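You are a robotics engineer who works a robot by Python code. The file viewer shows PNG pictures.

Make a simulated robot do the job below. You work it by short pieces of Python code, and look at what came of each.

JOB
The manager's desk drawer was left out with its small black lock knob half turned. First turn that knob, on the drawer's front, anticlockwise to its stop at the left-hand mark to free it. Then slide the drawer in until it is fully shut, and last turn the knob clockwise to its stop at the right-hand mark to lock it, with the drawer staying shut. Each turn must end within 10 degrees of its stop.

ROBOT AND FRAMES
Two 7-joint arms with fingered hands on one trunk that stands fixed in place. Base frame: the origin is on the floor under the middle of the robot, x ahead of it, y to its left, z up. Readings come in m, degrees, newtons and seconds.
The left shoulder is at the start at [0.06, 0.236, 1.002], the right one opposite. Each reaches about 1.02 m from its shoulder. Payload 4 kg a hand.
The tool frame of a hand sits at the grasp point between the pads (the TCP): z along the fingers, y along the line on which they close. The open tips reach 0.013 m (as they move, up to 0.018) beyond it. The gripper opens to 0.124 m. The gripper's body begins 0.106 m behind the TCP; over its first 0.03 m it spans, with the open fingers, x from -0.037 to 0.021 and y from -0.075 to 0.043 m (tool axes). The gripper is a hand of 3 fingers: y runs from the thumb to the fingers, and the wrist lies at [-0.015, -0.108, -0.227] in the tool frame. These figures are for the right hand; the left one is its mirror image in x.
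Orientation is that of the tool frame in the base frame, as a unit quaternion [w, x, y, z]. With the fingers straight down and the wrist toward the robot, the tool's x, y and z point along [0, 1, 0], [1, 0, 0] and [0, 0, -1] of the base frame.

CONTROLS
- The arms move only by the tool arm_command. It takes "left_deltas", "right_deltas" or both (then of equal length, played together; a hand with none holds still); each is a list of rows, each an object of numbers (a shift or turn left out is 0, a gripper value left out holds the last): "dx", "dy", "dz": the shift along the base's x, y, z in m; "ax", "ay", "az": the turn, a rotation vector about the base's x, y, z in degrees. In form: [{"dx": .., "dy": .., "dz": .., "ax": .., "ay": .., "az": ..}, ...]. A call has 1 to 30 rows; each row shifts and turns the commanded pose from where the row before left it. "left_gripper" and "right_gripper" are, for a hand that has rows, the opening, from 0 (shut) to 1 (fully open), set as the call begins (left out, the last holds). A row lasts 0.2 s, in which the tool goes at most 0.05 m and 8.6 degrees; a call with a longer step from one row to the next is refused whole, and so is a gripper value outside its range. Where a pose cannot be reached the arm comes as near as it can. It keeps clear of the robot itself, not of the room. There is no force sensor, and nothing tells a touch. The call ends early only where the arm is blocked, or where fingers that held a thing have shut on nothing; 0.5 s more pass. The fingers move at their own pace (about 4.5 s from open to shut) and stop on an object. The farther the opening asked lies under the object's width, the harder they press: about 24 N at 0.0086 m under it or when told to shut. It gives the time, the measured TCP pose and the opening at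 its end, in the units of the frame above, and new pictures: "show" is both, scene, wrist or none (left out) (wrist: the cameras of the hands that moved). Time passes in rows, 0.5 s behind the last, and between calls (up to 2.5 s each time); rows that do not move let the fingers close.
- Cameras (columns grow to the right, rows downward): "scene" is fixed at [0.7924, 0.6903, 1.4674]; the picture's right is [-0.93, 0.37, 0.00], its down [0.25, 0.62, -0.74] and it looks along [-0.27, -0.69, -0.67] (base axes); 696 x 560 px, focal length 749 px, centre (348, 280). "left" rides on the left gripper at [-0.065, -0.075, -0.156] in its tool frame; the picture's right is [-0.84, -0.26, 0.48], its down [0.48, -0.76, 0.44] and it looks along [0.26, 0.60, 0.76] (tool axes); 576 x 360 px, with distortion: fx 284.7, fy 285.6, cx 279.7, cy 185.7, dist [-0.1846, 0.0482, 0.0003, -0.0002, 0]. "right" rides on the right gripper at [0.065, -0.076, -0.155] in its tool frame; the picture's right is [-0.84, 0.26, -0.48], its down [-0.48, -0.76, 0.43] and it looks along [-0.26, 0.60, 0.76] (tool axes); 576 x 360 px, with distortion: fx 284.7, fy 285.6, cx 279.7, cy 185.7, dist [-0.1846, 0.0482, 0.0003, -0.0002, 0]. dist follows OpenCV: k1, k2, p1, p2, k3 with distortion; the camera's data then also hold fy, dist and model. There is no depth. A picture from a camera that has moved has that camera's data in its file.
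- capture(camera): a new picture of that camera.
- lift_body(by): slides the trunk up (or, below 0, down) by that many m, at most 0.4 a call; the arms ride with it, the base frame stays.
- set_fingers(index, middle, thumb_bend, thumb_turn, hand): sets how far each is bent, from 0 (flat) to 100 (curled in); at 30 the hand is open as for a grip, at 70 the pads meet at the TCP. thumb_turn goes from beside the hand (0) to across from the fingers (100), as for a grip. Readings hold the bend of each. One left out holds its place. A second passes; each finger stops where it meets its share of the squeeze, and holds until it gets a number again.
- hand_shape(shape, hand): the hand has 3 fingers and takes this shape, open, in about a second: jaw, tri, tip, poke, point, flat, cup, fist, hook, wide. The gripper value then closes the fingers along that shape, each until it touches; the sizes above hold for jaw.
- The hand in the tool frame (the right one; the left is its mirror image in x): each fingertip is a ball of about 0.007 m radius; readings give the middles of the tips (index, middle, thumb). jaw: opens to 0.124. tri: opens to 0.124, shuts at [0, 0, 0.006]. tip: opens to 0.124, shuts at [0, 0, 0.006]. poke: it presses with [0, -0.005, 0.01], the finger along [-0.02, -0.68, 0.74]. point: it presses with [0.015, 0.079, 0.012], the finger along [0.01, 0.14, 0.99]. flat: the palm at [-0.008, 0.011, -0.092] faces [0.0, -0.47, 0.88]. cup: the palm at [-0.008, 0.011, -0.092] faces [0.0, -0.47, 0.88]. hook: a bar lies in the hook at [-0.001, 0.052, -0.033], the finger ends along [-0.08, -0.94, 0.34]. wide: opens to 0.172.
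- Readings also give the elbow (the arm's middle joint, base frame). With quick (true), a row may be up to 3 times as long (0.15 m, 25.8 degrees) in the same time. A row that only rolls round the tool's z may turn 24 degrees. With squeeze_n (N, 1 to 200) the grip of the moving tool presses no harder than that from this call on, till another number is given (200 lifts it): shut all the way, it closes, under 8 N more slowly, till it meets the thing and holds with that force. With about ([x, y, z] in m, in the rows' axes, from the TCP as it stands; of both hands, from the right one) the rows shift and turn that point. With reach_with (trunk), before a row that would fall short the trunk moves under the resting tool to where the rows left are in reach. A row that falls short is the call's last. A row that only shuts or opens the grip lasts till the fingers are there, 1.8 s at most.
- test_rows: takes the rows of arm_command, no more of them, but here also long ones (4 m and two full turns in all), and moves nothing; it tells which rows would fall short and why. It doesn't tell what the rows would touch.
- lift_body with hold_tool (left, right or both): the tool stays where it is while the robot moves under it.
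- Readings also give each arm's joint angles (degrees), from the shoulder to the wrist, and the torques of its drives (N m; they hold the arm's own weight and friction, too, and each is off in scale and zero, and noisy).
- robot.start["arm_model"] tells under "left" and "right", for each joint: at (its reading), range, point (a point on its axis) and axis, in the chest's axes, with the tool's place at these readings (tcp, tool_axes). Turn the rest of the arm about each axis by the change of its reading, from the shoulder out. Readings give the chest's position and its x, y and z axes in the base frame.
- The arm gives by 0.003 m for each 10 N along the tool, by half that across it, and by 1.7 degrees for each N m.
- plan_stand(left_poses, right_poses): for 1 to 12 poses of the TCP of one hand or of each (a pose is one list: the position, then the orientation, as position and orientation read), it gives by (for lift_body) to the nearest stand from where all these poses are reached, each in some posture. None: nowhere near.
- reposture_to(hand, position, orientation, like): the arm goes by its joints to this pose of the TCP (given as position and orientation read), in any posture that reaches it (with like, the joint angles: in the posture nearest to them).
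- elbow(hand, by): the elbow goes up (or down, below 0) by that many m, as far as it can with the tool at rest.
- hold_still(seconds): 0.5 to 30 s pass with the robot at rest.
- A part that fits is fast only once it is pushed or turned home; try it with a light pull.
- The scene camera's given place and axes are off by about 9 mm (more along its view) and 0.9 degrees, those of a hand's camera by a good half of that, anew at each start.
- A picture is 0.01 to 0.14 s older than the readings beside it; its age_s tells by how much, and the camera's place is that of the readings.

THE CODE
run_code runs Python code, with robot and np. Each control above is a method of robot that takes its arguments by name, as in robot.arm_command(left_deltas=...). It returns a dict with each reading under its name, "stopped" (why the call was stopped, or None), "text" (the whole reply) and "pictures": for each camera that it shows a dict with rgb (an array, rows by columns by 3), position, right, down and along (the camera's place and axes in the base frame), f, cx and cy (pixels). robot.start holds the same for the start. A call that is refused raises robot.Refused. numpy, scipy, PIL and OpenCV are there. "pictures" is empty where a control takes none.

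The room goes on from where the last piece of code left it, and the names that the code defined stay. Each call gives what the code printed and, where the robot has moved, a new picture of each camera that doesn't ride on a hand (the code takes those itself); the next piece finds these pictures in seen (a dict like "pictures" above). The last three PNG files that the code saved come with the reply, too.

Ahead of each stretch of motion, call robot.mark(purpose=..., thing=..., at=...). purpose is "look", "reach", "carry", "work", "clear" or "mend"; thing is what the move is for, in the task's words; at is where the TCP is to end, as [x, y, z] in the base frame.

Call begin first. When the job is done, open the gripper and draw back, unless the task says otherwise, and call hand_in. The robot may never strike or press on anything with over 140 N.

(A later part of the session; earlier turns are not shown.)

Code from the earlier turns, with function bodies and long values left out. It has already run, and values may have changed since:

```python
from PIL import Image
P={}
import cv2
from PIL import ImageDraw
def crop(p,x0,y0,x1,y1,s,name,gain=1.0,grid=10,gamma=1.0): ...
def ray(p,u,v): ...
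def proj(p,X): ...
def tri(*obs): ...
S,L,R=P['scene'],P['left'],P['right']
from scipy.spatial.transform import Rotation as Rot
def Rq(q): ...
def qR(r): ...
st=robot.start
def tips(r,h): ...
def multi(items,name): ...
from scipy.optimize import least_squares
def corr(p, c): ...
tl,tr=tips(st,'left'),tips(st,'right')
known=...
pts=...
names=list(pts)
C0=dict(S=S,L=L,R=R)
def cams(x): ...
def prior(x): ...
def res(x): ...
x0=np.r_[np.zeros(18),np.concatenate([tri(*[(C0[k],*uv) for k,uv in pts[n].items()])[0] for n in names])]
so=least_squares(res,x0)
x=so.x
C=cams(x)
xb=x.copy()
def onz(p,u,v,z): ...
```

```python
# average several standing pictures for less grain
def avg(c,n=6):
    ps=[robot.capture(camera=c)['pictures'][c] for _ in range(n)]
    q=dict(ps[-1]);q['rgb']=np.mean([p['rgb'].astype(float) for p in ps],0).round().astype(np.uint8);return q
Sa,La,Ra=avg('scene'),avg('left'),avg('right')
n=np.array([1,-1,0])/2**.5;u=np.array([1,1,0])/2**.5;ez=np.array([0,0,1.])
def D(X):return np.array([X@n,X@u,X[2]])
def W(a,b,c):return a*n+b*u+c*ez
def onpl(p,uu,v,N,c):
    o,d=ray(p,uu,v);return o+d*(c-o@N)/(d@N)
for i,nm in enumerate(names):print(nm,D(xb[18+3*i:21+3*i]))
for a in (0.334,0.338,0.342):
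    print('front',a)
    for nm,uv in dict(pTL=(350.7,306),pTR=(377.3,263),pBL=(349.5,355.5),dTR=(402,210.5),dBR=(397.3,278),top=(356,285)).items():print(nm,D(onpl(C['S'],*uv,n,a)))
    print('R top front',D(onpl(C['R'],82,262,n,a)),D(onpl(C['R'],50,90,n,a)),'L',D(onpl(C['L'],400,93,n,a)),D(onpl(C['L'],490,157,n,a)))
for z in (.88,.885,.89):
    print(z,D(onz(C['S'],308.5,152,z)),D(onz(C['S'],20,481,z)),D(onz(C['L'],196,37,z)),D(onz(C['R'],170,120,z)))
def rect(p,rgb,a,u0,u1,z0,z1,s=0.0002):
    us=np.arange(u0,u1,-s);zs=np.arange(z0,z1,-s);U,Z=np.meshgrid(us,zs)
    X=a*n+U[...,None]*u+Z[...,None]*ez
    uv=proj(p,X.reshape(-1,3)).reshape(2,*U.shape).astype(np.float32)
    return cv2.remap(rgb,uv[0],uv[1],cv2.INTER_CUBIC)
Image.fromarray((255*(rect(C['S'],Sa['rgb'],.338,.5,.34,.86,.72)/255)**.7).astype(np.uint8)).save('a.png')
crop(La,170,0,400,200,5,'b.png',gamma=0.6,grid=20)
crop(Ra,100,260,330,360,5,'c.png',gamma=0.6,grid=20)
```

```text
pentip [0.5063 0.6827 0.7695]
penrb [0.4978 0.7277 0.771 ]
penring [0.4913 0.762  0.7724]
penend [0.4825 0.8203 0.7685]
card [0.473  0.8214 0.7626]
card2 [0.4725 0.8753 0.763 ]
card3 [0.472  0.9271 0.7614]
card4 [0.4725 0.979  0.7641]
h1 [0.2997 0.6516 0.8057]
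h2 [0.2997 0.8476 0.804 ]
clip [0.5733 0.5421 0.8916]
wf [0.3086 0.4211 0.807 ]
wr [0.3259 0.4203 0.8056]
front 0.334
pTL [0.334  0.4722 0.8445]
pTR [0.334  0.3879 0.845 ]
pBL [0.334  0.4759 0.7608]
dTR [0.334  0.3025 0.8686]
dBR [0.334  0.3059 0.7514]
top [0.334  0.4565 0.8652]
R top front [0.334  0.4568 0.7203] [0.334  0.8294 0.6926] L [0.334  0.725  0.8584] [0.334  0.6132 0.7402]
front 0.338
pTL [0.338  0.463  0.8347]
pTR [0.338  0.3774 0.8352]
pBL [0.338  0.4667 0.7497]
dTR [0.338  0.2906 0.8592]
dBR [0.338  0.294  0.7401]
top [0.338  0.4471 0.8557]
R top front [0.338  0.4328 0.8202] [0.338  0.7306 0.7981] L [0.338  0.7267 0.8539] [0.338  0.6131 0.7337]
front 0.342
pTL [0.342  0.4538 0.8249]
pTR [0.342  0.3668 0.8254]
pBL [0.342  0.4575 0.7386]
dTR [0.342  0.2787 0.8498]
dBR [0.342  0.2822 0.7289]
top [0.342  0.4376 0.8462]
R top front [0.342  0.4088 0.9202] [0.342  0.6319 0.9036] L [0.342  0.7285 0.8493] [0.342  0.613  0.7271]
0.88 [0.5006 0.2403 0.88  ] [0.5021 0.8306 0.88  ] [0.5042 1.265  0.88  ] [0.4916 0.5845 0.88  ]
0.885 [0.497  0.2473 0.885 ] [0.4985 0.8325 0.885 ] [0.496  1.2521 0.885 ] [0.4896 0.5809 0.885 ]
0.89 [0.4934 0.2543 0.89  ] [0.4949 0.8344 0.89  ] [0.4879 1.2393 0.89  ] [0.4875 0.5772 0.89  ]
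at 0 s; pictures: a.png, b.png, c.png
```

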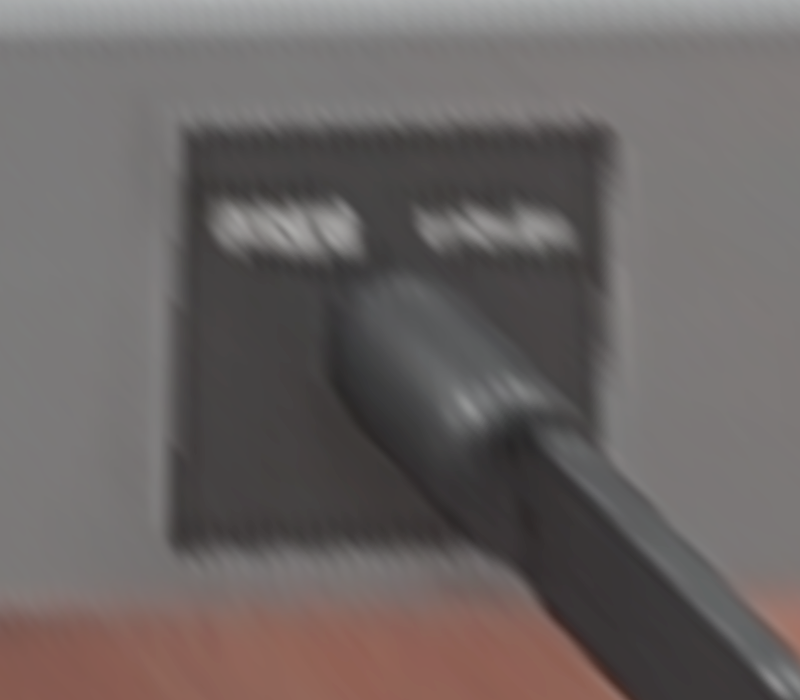

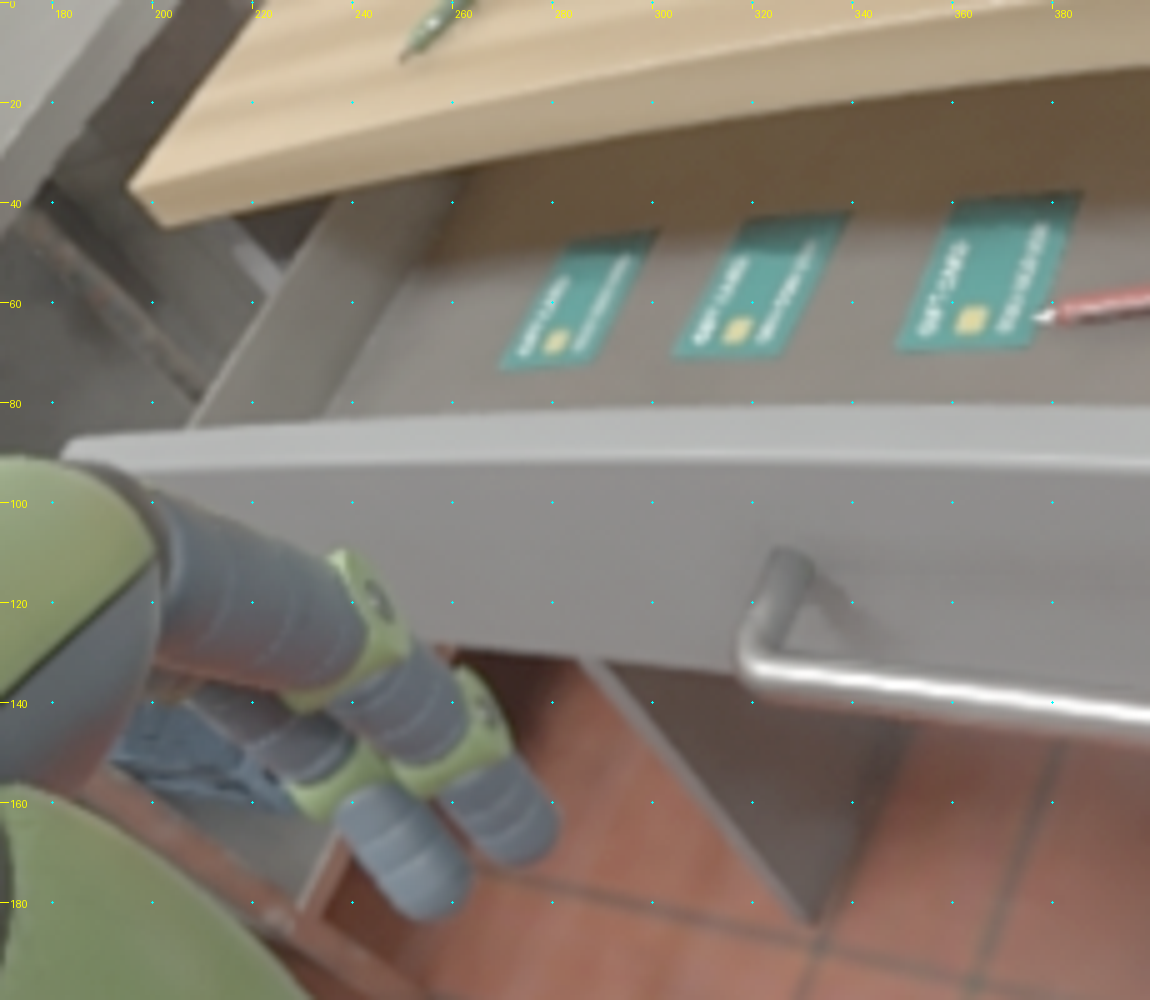

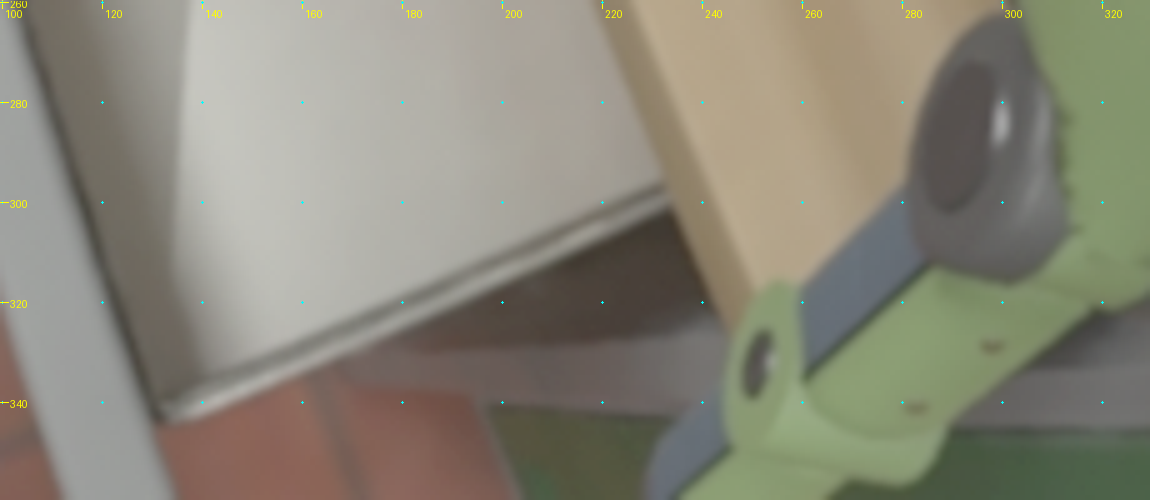

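```python
print('leg foot',D(onz(C['L'],332,184.5,0)),D(onz(C['R'],165,332,0)))
for b in (.27,.28,.29): print('leg S',D(onpl(C['S'],291,200,u,b)),D(onpl(C['S'],298.5,200,u,b)))
AM=st['arm_model']['left'];q0=np.array(AM['at']);JP=np.array(AM['point']);JA=np.array(AM['axis']);JA/=np.linalg.norm(JA,axis=1)[:,None];RG=np.array(AM['range'])
CH=np.array(st['chest position']);CA=np.array(st['chest axes'])
def fk(q,dz=0):
    Rm=np.eye(3);t=np.zeros(3);ps=[]
    for i in range(7):
        ps.append(Rm@JP[i]+t)
        Ri=Rot.from_rotvec(JA[i]*np.radians(q[i]-q0[i])).as_matrix()
        t=t+Rm@(JP[i]-Ri@JP[i]);Rm=Rm@Ri
    f=lambda X:CH+CA.T@X+[0,0,dz]
    return f(Rm@np.array(AM['tcp'])+t),CA.T@Rm@np.array(AM['tool_axes']).T,[f(p) for p in ps]
print(fk(q0))
def ik(p,Rm,qi,dz=0,w=1e-4):
    def r(q):
        a,b,_=fk(q,dz);return np.r_[(a-p)*10,Rot.from_matrix(b@Rm.T).as_rotvec()*2,w*(q-qi)]
    s=least_squares(r,np.clip(qi,RG[:,0]+1,RG[:,1]-1),bounds=(RG[:,0],RG[:,1]));return s.x,np.linalg.norm(s.fun[:6])
def ori(cw,side=1):
    y=side*u;M=np.array([np.cross(y,n),y,n]).T
    return Rot.from_rotvec(n*np.radians(cw))*Rot.from_matrix(M)
from scipy.spatial.transform import Slerp
p0=np.array(st['left_position']);R0=Rq(st['left_orientation'])
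KB,KZ=.4215,.7925
def sim(way,qi,dz=0,N=10,verbose=True):
    q=qi.copy()
    for (pa,Ra_),(pb,Rb) in zip(way[:-1],way[1:]):
        sl=Slerp([0,1],Rot.concatenate([Ra_,Rb]));em=0
        for t in np.linspace(0,1,N+1)[1:]:
            q,e=ik(pa+(pb-pa)*t,sl(t).as_matrix(),q,dz);em=max(em,e)
        ps=fk(q,dz)[2]
        if verbose:print(q.round(0),round(em,3),'elbow',ps[3].round(2),'wrist',ps[5].round(2))
    return q
for side in (1,-1):
  for dz in (0,-.2):
    print(side,dz,np.degrees((ori(0,side)*R0.inv()).magnitude()))
    way=[(p0+[0,0,dz],R0),(W(.24,KB,KZ),ori(0,side)),(W(.312,KB,KZ),ori(0,side)),(W(.312,KB,KZ),ori(-45,side)),(W(.485,KB,KZ),ori(-45,side)),(W(.485,KB,KZ),ori(45,side)),(W(.38,KB,KZ),ori(45,side))]
    sim(way,q0,dz)
```

```text
leg foot [0.5215 1.2275 0.    ] [0.5126 0.2732 0.    ]
leg S [0.5178 0.27   0.8103] [0.5052 0.27   0.8139]
leg S [0.5122 0.28   0.8186] [0.4998 0.28   0.8222]
leg S [0.5066 0.29   0.8269] [0.4944 0.29   0.8305]
(array([0.5835, 0.4313, 0.9751]), array([[-0.0008,  1.    ,  0.0005],
       [ 1.    ,  0.0008,  0.    ],
       [ 0.    ,  0.0005, -1.    ]]), [array([0.0602, 0.1769, 0.8401]), array([0.0602, 0.2359, 1.0018]), array([0.0741, 0.2784, 1.1124]), array([0.1436, 0.3874, 1.362 ]), array([0.2613, 0.4174, 1.3321]), array([0.4757, 0.4464, 1.2017]), array([0.5179, 0.4464, 1.1459])])
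1 0 98.4790732867788
[  32.   74.    9.  147.  138.  115. -142.] 0.296 elbow [0.4  0.45 1.  ] wrist [0.24 0.21 0.77]
[  32.   76.   22.  142.  148.  107. -147.] 0.055 elbow [0.4  0.44 0.99] wrist [0.28 0.16 0.78]
[  44.   70.   34.  147.  164.   78. -117.] 0.18 elbow [0.35 0.51 1.02] wrist [0.3  0.19 0.83]
[  50.  118.   66.  123.  164.   74. -166.] 0.328 elbow [0.31 0.39 0.73] wrist [0.4  0.04 0.82]
[  12.   82.   19.  110.  141.  106. -172.] 0.172 elbow [0.45 0.31 0.99] wrist [0.43 0.07 0.71]
[  17.   78.   11.  124.  133.  115. -172.] 0.063 elbow [0.44 0.36 1.01] wrist [0.36 0.15 0.71]
1 -0.2 98.4790732867788
[-14.  44. -30. 147. 148. 113. -95.] 0.971 elbow [0.36 0.27 1.07] wrist [0.33 0.27 0.69]
[  41.   63.   54.  147.  164.   94. -157.] 0.942 elbow [0.36 0.49 0.88] wrist [0.33 0.15 0.73]
[  44.  114.   80.  147.  164.  107. -172.] 0.968 elbow [0.35 0.39 0.57] wrist [0.3  0.07 0.77]
[  33.  118.   85.  128.  164.   93. -172.] 0.886 elbow [0.38 0.32 0.57] wrist [ 0.39 -0.    0.76]
[   9.   57.   30.  126.  158.   99. -172.] 0.682 elbow [0.41 0.33 0.97] wrist [0.43 0.07 0.71]
[  16.   50.   26.  142.  152.  107. -171.] 0.0 elbow [0.38 0.38 0.99] wrist [0.36 0.14 0.71]
-1 0 148.7102906534653
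[  34.   49.    4.  130. -114.  -68.  -90.] 0.0 elbow [0.33 0.48 1.16] wrist [0.38 0.36 0.81]
[  29.   53.    9.  124. -107.  -64.  -87.] 0.0 elbow [0.36 0.46 1.15] wrist [0.43 0.31 0.81]
[  35.   65.   12.  119. -104.  -84.  -59.] 0.0 elbow [0.37 0.48 1.05] wrist [0.42 0.3  0.73]
[ 22.  75.  20.  99. -93. -77. -50.] 0.0 elbow [0.43 0.38 1.02] wrist [0.54 0.18 0.73]
[   5.   53.   10.  113.  -82.  -34. -119.] 0.0 elbow [0.4  0.33 1.19] wrist [0.53 0.16 0.88]
[  12.   46.    7.  128.  -82.  -40. -128.] 0.0 elbow [0.37 0.38 1.21] wrist [0.45 0.24 0.88]
-1 -0.2 148.7102906534653
[  98.  -84.   67.  147.  130.  115. -172.] 1.785 elbow [ 0.15 -0.11  0.99] wrist [0.32 0.22 0.93]
[ 101.  -84.   75.  141.  140.  115. -172.] 1.759 elbow [ 0.17 -0.1   0.98] wrist [0.37 0.2  0.91]
[ 114.  -56.   96.  141.  134.  115. -172.] 1.478 elbow [0.23 0.04 1.1 ] wrist [0.39 0.26 0.84]
[ 121.  -73.  111.  117.  159.  115. -172.] 0.99 elbow [ 0.29 -0.02  1.01] wrist [0.52 0.15 0.77]
[ 104.  -84.   76.   93.  105.   91. -172.] 1.942 elbow [ 0.2  -0.1   0.98] wrist [0.55 0.01 1.03]
[  87.  -84.   73.  116.   96.   79. -172.] 2.208 elbow [ 0.08 -0.12  0.99] wrist [0.42 0.02 1.03]
at 0 s; pictures: none, as the robot has not moved
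```

```python
def rows_of(poses):
    out=[]
    for (pa,Ra_),(pb,Rb) in zip(poses[:-1],poses[1:]):
        d=pb-pa;r=np.degrees((Rb*Ra_.inv()).as_rotvec())
        out.append(dict(zip(['dx','dy','dz','ax','ay','az'],map(float,np.r_[d,r]))))
    return out
def ease(N,k=3):
    v=np.minimum(1,np.minimum(np.arange(1,N+1),np.arange(N,0,-1))/(k+1.));return np.r_[0,np.cumsum(v)/v.sum()].clip(0,1)
def seg(A,B,N,k=3):
    sl=Slerp([0,1],Rot.concatenate([A[1],B[1]]))
    return [(A[0]+(B[0]-A[0])*t,sl(t)) for t in ease(N,k)]
O=lambda cw:ori(cw,-1)
pre=(W(.255,KB,KZ),O(0))
path=seg((p0,R0),pre,22)
rows=rows_of(path)
print(max(np.linalg.norm([r['ax'],r['ay'],r['az']]) for r in rows))
box=np.array([[x,y,z] for x in(-.024,.028) for y in(-.077,.09) for z in(-.147,.018)]+[[-.065,-.075,-.156],[.015,-.108,-.227]])
for p,r in path[::2]:
    B=np.array([D(X) for X in p+r.apply(box)]);print(D(p),'max a',B[:,0].max().round(3),'wrist',(p+r.apply(box[-1])).round(2))
rest=rows_of([pre,(W(.31,KB,KZ),O(0)),(W(.31,KB,KZ),O(-55)),(W(.495,KB,KZ),O(-55)),(W(.495,KB,KZ),O(55)),(W(.39,KB,KZ),O(50))])
print(robot.test_rows(left_deltas=rows+rest)['text'])
```

```text
7.826857402813983
[0.1085 0.7196 0.9734] max a 0.189 wrist [0.48 0.45 1.2 ]
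[0.1143 0.7079 0.9663] max a 0.198 wrist [0.46 0.44 1.19]
[0.1278 0.6804 0.9496] max a 0.218 wrist [0.42 0.42 1.15]
[0.1432 0.649  0.9306] max a 0.237 wrist [0.38 0.4  1.1 ]
[0.1586 0.6176 0.9115] max a 0.252 wrist [0.35 0.39 1.05]
[0.1741 0.5863 0.8925] max a 0.262 wrist [0.33 0.39 1.  ]
[0.1895 0.5549 0.8734] max a 0.268 wrist [0.32 0.38 0.95]
[0.2049 0.5235 0.8544] max a 0.274 wrist [0.33 0.38 0.91]
[0.2203 0.4921 0.8353] max a 0.277 wrist [0.34 0.38 0.87]
[0.2357 0.4607 0.8163] max a 0.277 wrist [0.36 0.37 0.83]
[0.2492 0.4333 0.7996] max a 0.274 wrist [0.38 0.36 0.81]
[0.255  0.4215 0.7925] max a 0.273 wrist [0.39 0.35 0.81]
every row is in reach
left fingertips at the last pose, as now bent (base frame): [[0.549, -0.009, 0.736], [0.54, -0.018, 0.747], [0.606, 0.052, 0.847]]
at 0 s; pictures: scene
```

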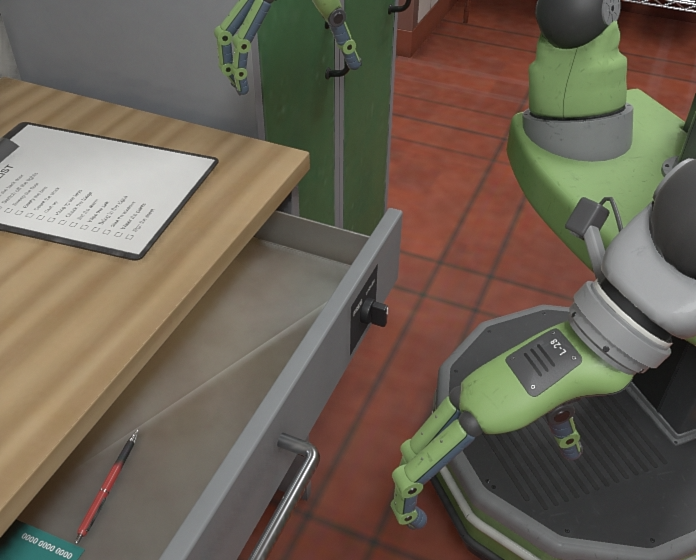

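```python
LOG=[]
def pose(r):return np.array(r['left_position']),Rq(r['left_orientation'])
def rep(r):
    p,Rr=pose(r);rv=np.degrees((Rr*O(0).inv()).as_rotvec())
    print('t',r['clock'],'stopped',r['stopped'],'tcp(desk)',D(p),'rot(desk)',D(rv).round(2),'w',r['left_gripper_width'])
    print(' q',r['left_joint angles'],'tau',r['left_joint torques']);print(' bend',r['left_bend'],'tips',r['left_fingertips'],'elbow',r['left_elbow'],'chest',r['chest position'])
    LOG.append(r)
robot.mark(purpose='reach',thing='lock knob',at=W(.31,KB,KZ).tolist())
r1=robot.arm_command(left_deltas=rows,left_gripper=0.33,show='both');cmd=pre
rep(r1)
L1,S1,R1=avg('left'),avg('scene'),avg('right')
crop(L1,0,0,576,360,2,'a.png',gamma=0.8,grid=0)
crop(R1,0,0,576,360,2,'b.png',gamma=0.8,grid=0)
```

```text
t 8.1 stopped None tcp(desk) [0.2549 0.4192 0.7959] rot(desk) [-0.11  0.04  0.03] w 0.0416
 q [59.5, 57.0, 34.2, 129.5, -130.0, -46.2, -75.1] tau [-3.27, -17.12, 8.31, 2.71, 0.38, -1.16, -0.02]
 bend [57.0, 57.0, 56.0, 100.0] tips [[-0.0077, 0.0264, 0.0052], [0.0088, 0.0271, 0.0056], [-0.0003, -0.0295, 0.0073]] elbow [0.256, 0.5745, 1.0798] chest [0.0019, 0.0011, 1.0016]
at 8 s; pictures: scene, a.png, b.png
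```

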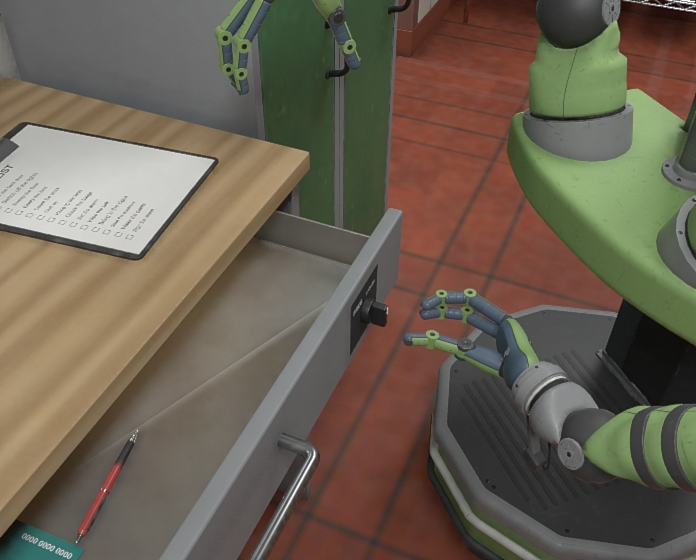

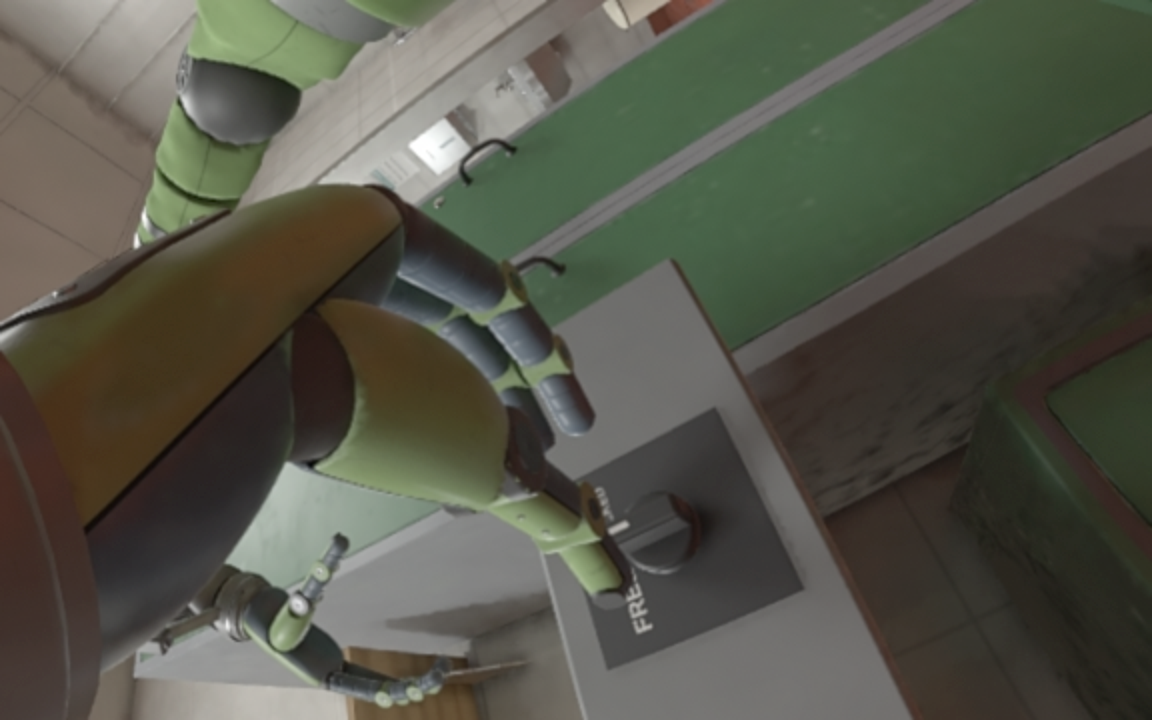

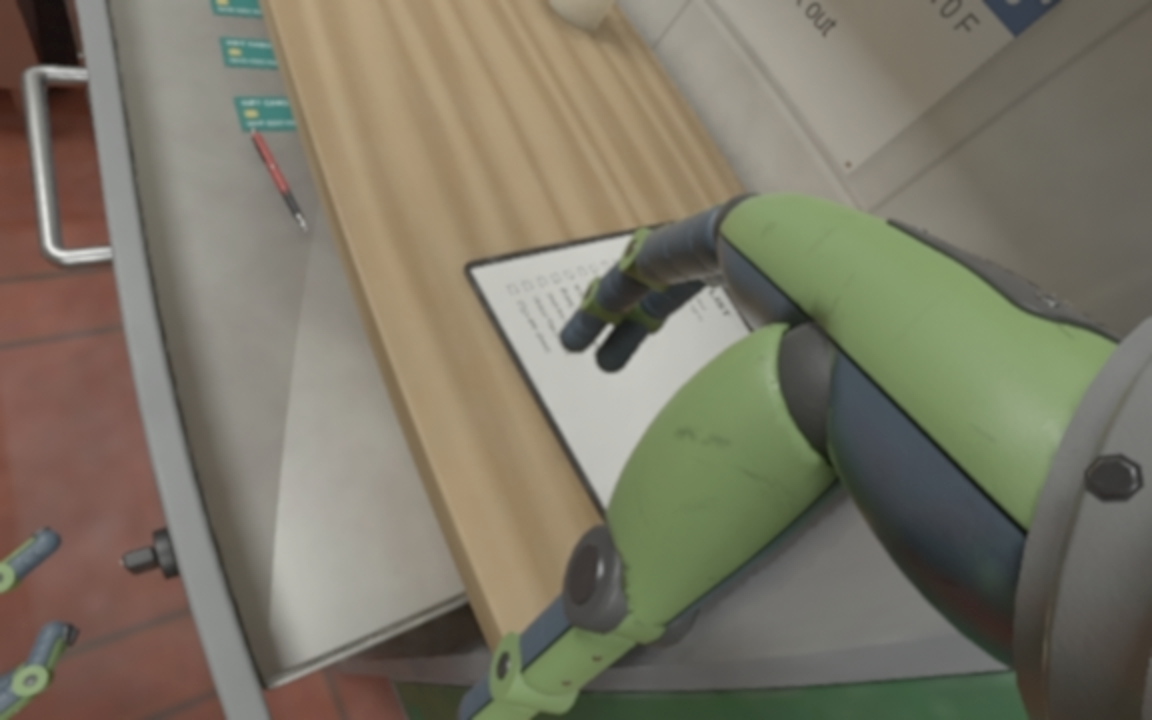

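```python
rr=robot.capture(camera='left');print(rr['text'])
CL1=corr(L1,xb[6:12]);CR1=corr(R1,xb[12:18]);CS=C['S']
print(R1['position'],R['position'])
for t in tips(r1,'left'):print(D(t),proj(CS,t),proj(CL1,t),proj(CR1,t))
crop(L1,265,185,415,345,7,'a.png',gamma=0.6)
crop(S1,340,270,460,360,10,'b.png',gamma=0.7)
crop(R1,0,245,110,345,10,'c.png',gamma=0.7)
```

```text
taken
[ 0.4903 -0.0103  1.2197] [ 0.4903 -0.0107  1.2195]
[0.2601 0.3928 0.7882] [428.3243 313.8888] [289.2373 209.7688] [ 25.4133 318.8327]
[0.2605 0.3922 0.8047] [429.1068 304.2073] [269.7539 219.8272] [ 21.7684 318.7775]
[0.2622 0.4487 0.7955] [412.1304 338.765 ] [305.8051 290.6348] [ 16.9263 272.3513]
at 8 s; pictures: a.png, b.png, c.png
```

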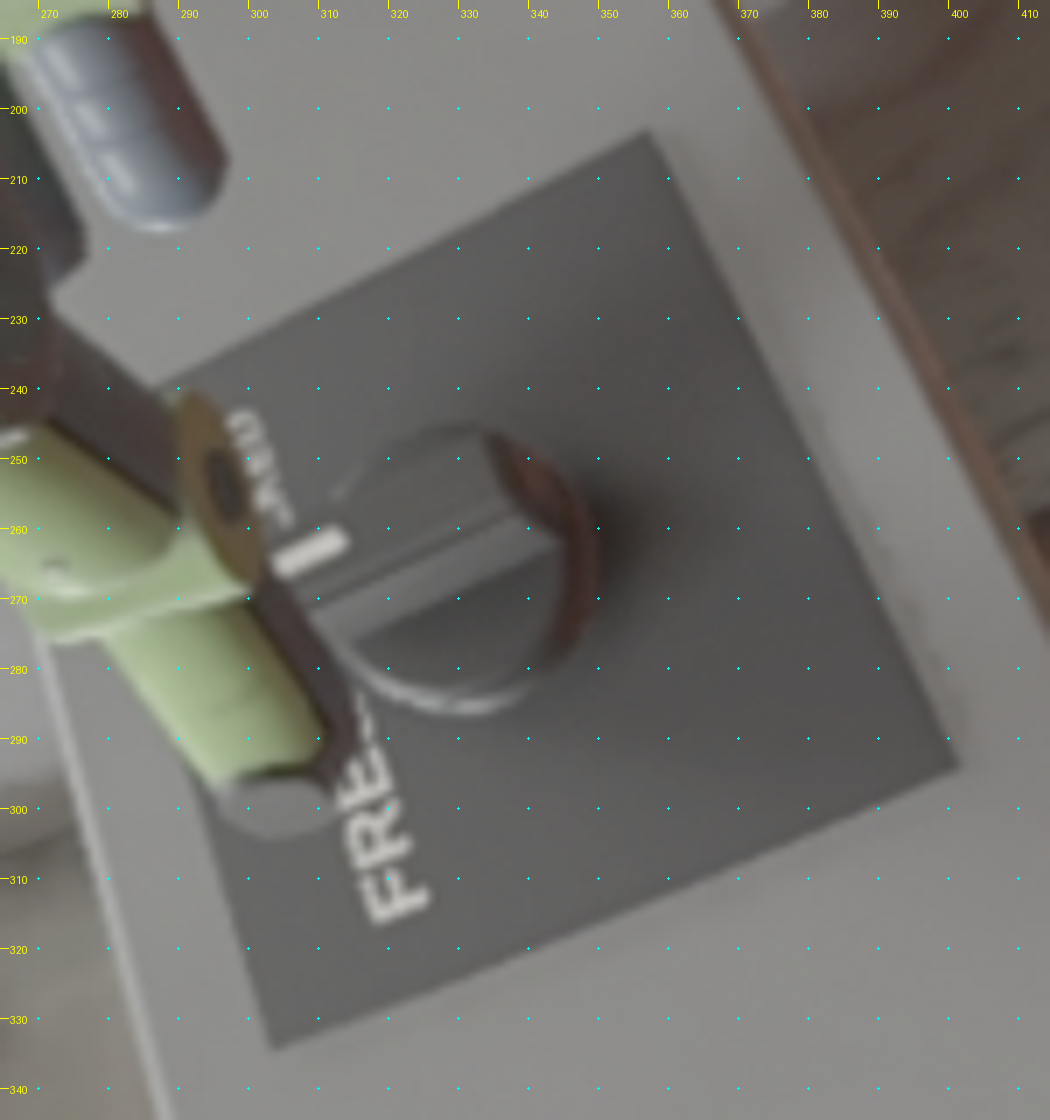

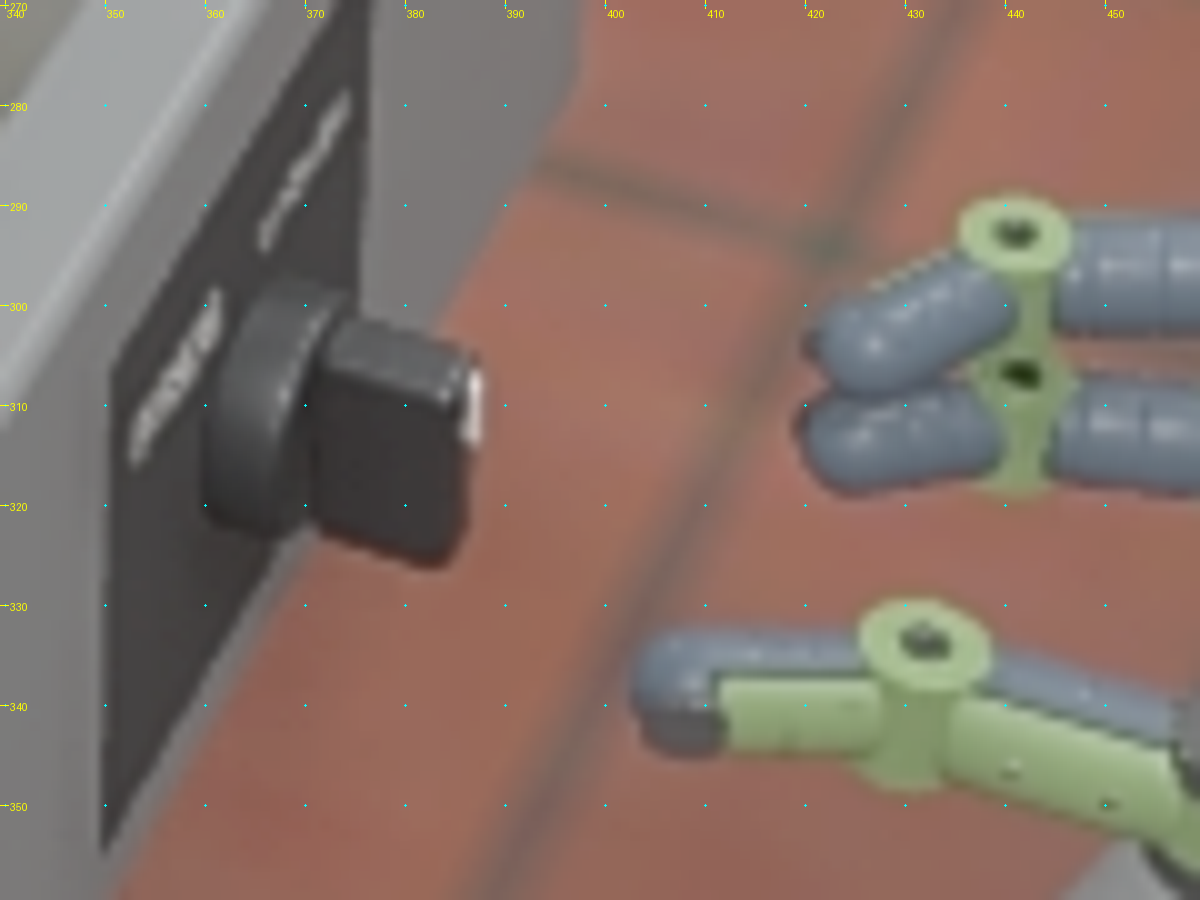

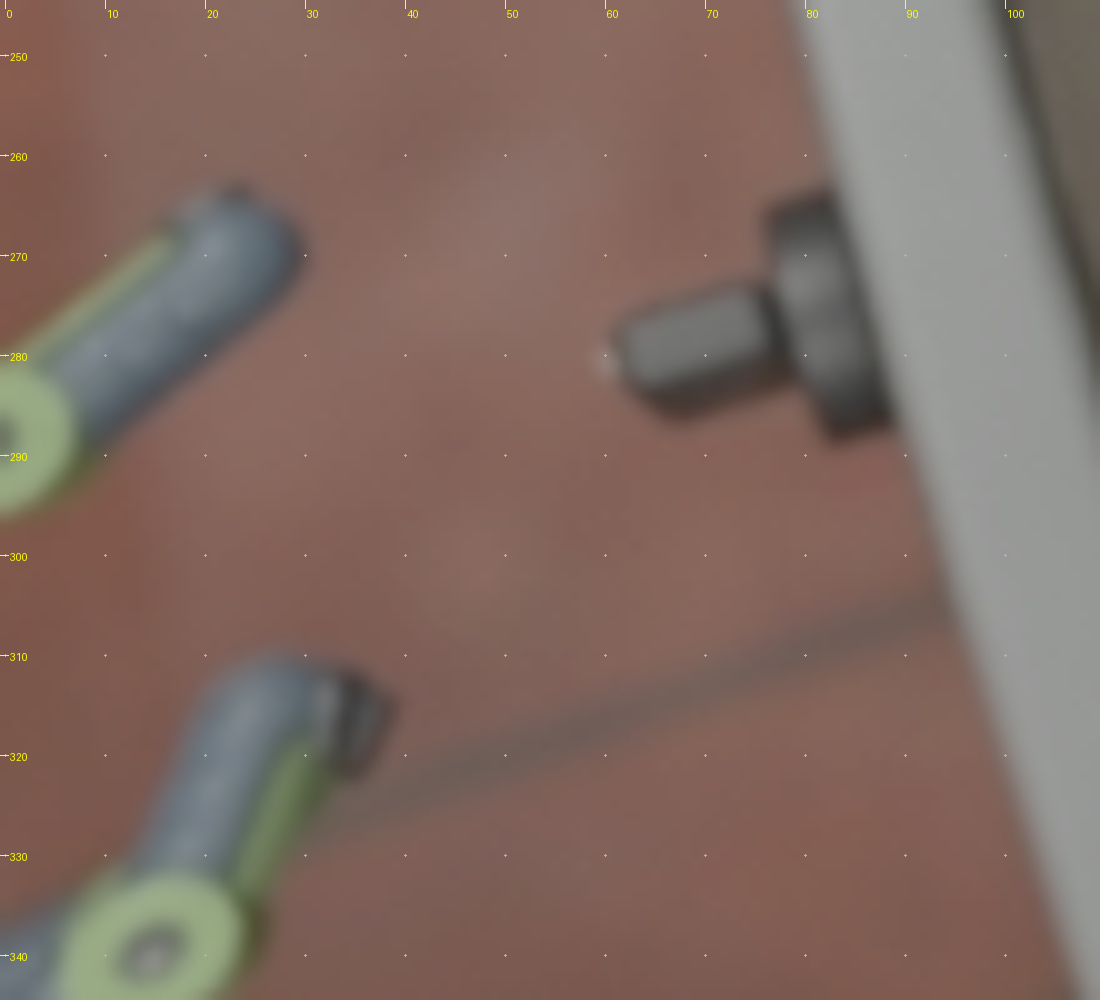

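```python
t1=tips(r1,'left');NP=len(names);o_=18+3*NP
def shifted(p,d):
    q=dict(p);q['position']=q['position']+d;return q
def unpack(x):
    e=x[o_:];return dict(dL0=e[0:3],dR0=e[3:6],dL1=e[6:9],K=W(*e[9:12]),yaw=e[12],hs=e[13],wf=e[14],p0=e[15],p1=e[16],th=e[17],db=e[18],dz=e[19])
def kp(m,a,b,c,th=0):
    v=Rot.from_rotvec(n*th).apply(W(a,b,c));return m['K']+Rot.from_rotvec(ez*m['yaw']).apply(v)
def res2(x):
    m=unpack(x);C=cams(x);C['L']=shifted(C['L'],m['dL0']);C['R']=shifted(C['R'],m['dR0']);C['M']=shifted(corr(L1,x[6:12]),m['dL1'])
    r=[prior(x),m['dL0']/.003,m['dR0']/.003,m['dL1']/.003]
    for k,X,uv in known:
        d=m['dL0'] if X[1]>.2 else m['dR0'];r.append((proj(C[k],X+d)-uv)/1.2)
    for k,i,uv in [('S',0,(425,313.7)),('S',1,(426.3,304)),('S',2,(408.3,338)),('R',2,(23.5,270.7)),('R',1,(27.5,316.3)),('M',0,(287.5,208)),('M',2,(304,290))]:
        r.append((proj(C[k],t1[i]+m['dL1'])-uv)/(1.5 if k=='M' else .7))
    for i,nm in enumerate(names):
        for k,uv in pts[nm].items(): r.append((proj(C[k],x[18+3*i:21+3*i])-uv)/(2 if nm[0]=='h' else .8))
    h=m['hs']
    for k,X,uv in [('M',(0,-h,-h),(357,203)),('M',(0,h,-h),(401.8,294.3)),('M',(0,h,h),(303.3,334.7)),('S',(0,h,h),(350.7,306)),('S',(0,-h,h),(377.3,263)),('S',(0,h,-h),(349.5,355.5)),
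        ('M',(.001,m['db'],m['dz']),(335,129.5)),('S',(.001,m['db'],m['dz']),(397.3,278))]:
        r.append((proj(C[k],kp(m,*X))-uv)/.6)
    for k,z,uv in [('M',m['p1'],(304.3,265.3)),('M',m['p0'],(313.5,261.2)),('S',m['p1'],(387,307.2)),('S',m['p0'],(386.7,313)),('R',(m['p0']+m['p1'])/2,(60.3,280.5))]:
        r.append((proj(C[k],kp(m,m['wf'],0,z,m['th']))-uv)/.6)
    i1,i2=names.index('h1'),names.index('h2');d=x[18+3*i2:21+3*i2]-x[18+3*i1:21+3*i1]
    r.append([(Rot.from_rotvec(ez*m['yaw']).apply(n)@d)/.001,d[2]/.001])
    return np.concatenate(r)
x0=np.r_[xb,np.zeros(9),.338,KB,KZ,0,.0425,-.03,.005,.014,0,-.13,-.055]
so=least_squares(res2,x0,x_scale='jac');x2=so.x;m=unpack(x2)
print(so.cost,len(so.fun));print(so.fun.round(1))
for k,v in m.items():print(k,D(v) if np.ndim(v) else round(float(v),4))
true1=pose(r1)[0]+m['dL1'];print('true tcp',D(true1),'knob - tcp',D(m['K']-true1))
C2=cams(x2);CS=C2['S'];CR=shifted(C2['R'],m['dR0']);CM=shifted(corr(L1,x2[6:12]),m['dL1'])
def knob_lines(m,th,da=0,hub=-.0115,hr=.017,wh=.016,wt=.005):
    Ls=[];ang=np.linspace(0,2*np.pi,40)
    for a in(0,hub):Ls.append([kp(m,a+da,hr*np.cos(t),hr*np.sin(t)) for t in ang])
    cs=[(wt,wh),(-wt,wh),(-wt,-wh),(wt,-wh),(wt,wh)]
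    for a in(hub,m['wf']):Ls.append([kp(m,a+da,b,c,th) for b,c in cs])
    for b,c in cs[:4]:Ls.append([kp(m,hub+da,b,c,th),kp(m,m['wf']+da,b,c,th)])
    h=m['hs'];Ls.append([kp(m,da,b,c) for b,c in[(h,h),(-h,h),(-h,-h),(h,-h),(h,h)]])
    Ls.append([kp(m,m['wf']+da,0,z,th) for z in(m['p0'],m['p1'])])
    return Ls
def over(cam,pic,bx,s,Ls,name,gamma=.6):
    crop(pic,*bx,s,name,gamma=gamma);im=Image.open(name);d=ImageDraw.Draw(im)
    for l in Ls:d.line([tuple((proj(cam,X)-bx[:2]+.5)*s) for X in l],fill=(255,60,60))
    im.save(name)
Ls=knob_lines(m,m['th'])
over(CM,L1,(280,195,410,340),7,Ls,'a.png');over(CS,S1,(340,260,410,360),10,Ls,'b.png');over(CR,R1,(45,250,105,300),14,Ls,'c.png')
```

```text
26.533607822378713 149
[ 0.  -0.2 -0.8 -1.9  1.1 -0.4 -1.2  0.2  0.7 -0.5  1.  -1.1 -0.4 -0.2
  0.7  0.4  0.5 -0.8 -1.2  0.7  0.4 -0.2 -0.  -0.   0.1 -0.7  0.1  0.
 -0.3  0.4  0.3 -0.8  1.4  0.2 -1.3 -0.8 -0.2 -0.4 -0.9  0.4 -0.4 -0.2
  0.3 -0.7 -0.3 -1.4 -0.2 -0.3  0.2 -1.9 -0.7 -0.1 -0.7  0.6  0.3  0.5
 -1.1  0.1  0.5  0.2 -0.8  1.  -0.   0.4 -0.3  0.9  0.2 -1.   0.2  0.4
  0.2  0.5  0.1 -0.2 -0.4 -0.2  0.  -0.4 -0.2  0.5  0.  -0.  -0.1  0.1
  0.2 -0.3  0.1  0.  -0.   0.   0.  -0.   0.1 -0.  -0.1  0.2 -0.4  0.3
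  0.3  0.3 -0.1  0.3  1.  -0.9 -0.6 -0.4  0.   0.  -0.2 -0.7 -0.5 -1.
  0.6 -0.2 -0.  -0.2  0.1  1.   0.   0.8 -0.6  0.8  0.4 -0.1 -0.   0.1
  0.2 -0.4  0.3  0.1 -0.7  0.8 -0.6  0.4  0.4  1.  -0.2 -0.8  0.3 -0.1
  0.2 -0.   1.5 -0.1  0.2  1.2  1.5  0.1 -0.1]
dL0 [-0.0039 -0.0011  0.0011]
dR0 [-0.0004 -0.0005 -0.0001]
dL1 [ 0.0017 -0.0013  0.0002]
K [0.335  0.4192 0.7923]
yaw 0.0079
hs 0.0438
wf -0.0313
p0 0.0046
p1 0.0132
th 0.0346
db -0.1361
dz -0.0591
true tcp [0.2566 0.418  0.7961] knob - tcp [ 0.0784  0.0013 -0.0038]
at 8 s; pictures: a.png, b.png, c.png
```

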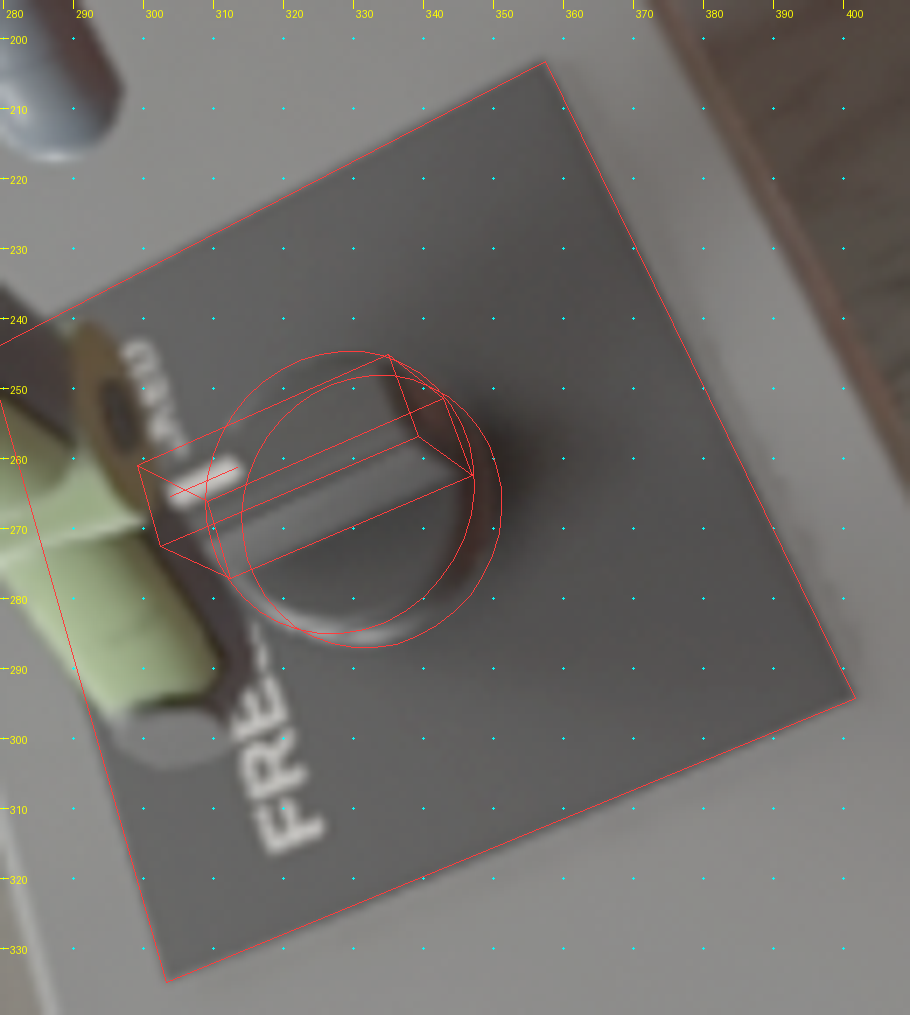

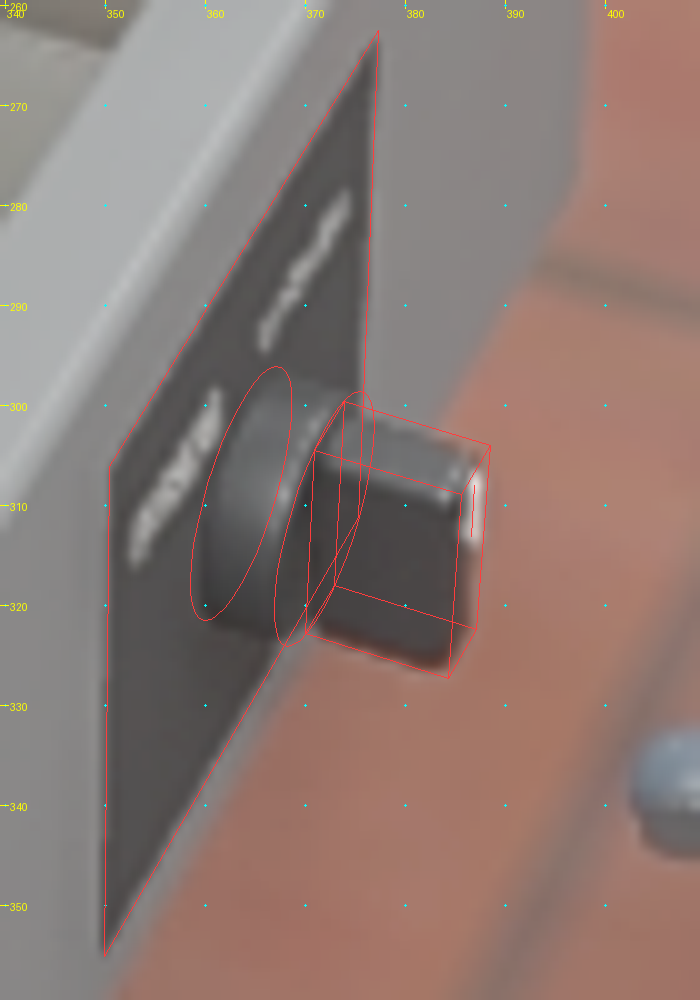

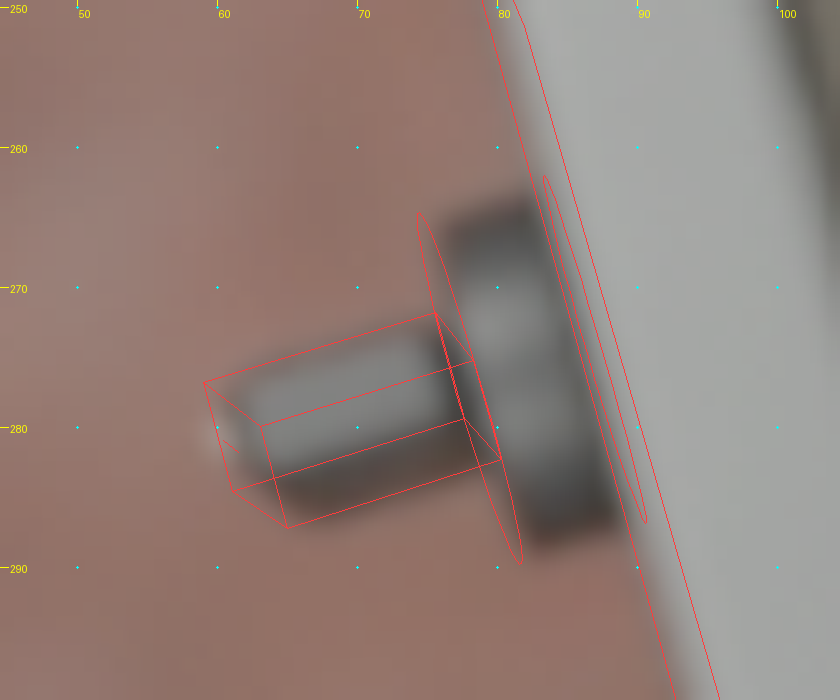

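```python
G=(cmd[0]+W(.0515,.0009,-.0038),O(0))
r2=robot.arm_command(left_deltas=rows_of(seg(cmd,G,7,2)),left_gripper=0.2);cmd=G
rep(r2)
def views(da=0,th=None,nn=4):
    global Lc,Sc,Rc
    Lc,Sc,Rc=avg('left',nn),avg('scene',nn),avg('right',nn)
    Ls=knob_lines(m,np.radians(th),da,hub=-.0105,hr=.016,wh=.015) if th is not None else []
    crop(Lc,265,175,445,325,6,'a.png',gamma=.6)
    c=proj(CS,kp(m,da-.03,0,0)).astype(int);over(CS,Sc,(c[0]-50,c[1]-50,c[0]+50,c[1]+45),10,Ls,'b.png')
    c=proj(CR,kp(m,da-.03,0,0)).astype(int);over(CR,Rc,(max(0,c[0]-50),c[1]-40,c[0]+50,c[1]+40),10,Ls,'c.png')
views()
```

```text
t 10.0 stopped None tcp(desk) [0.3064 0.4222 0.7919] rot(desk) [-0.11  0.04  0.03] w 0.0266
 q [54.7, 61.4, 36.6, 125.0, -127.3, -42.6, -73.8] tau [-4.69, -17.4, 9.63, 1.64, 0.5, -0.97, 0.11]
 bend [62.0, 62.0, 61.0, 100.0] tips [[-0.0087, 0.0193, 0.0052], [0.0101, 0.0198, 0.0049], [0.0013, -0.0202, 0.0077]] elbow [0.2921, 0.5589, 1.0611] chest [0.002, 0.001, 1.0011]
at 10 s; pictures: scene, a.png, b.png, c.png
```

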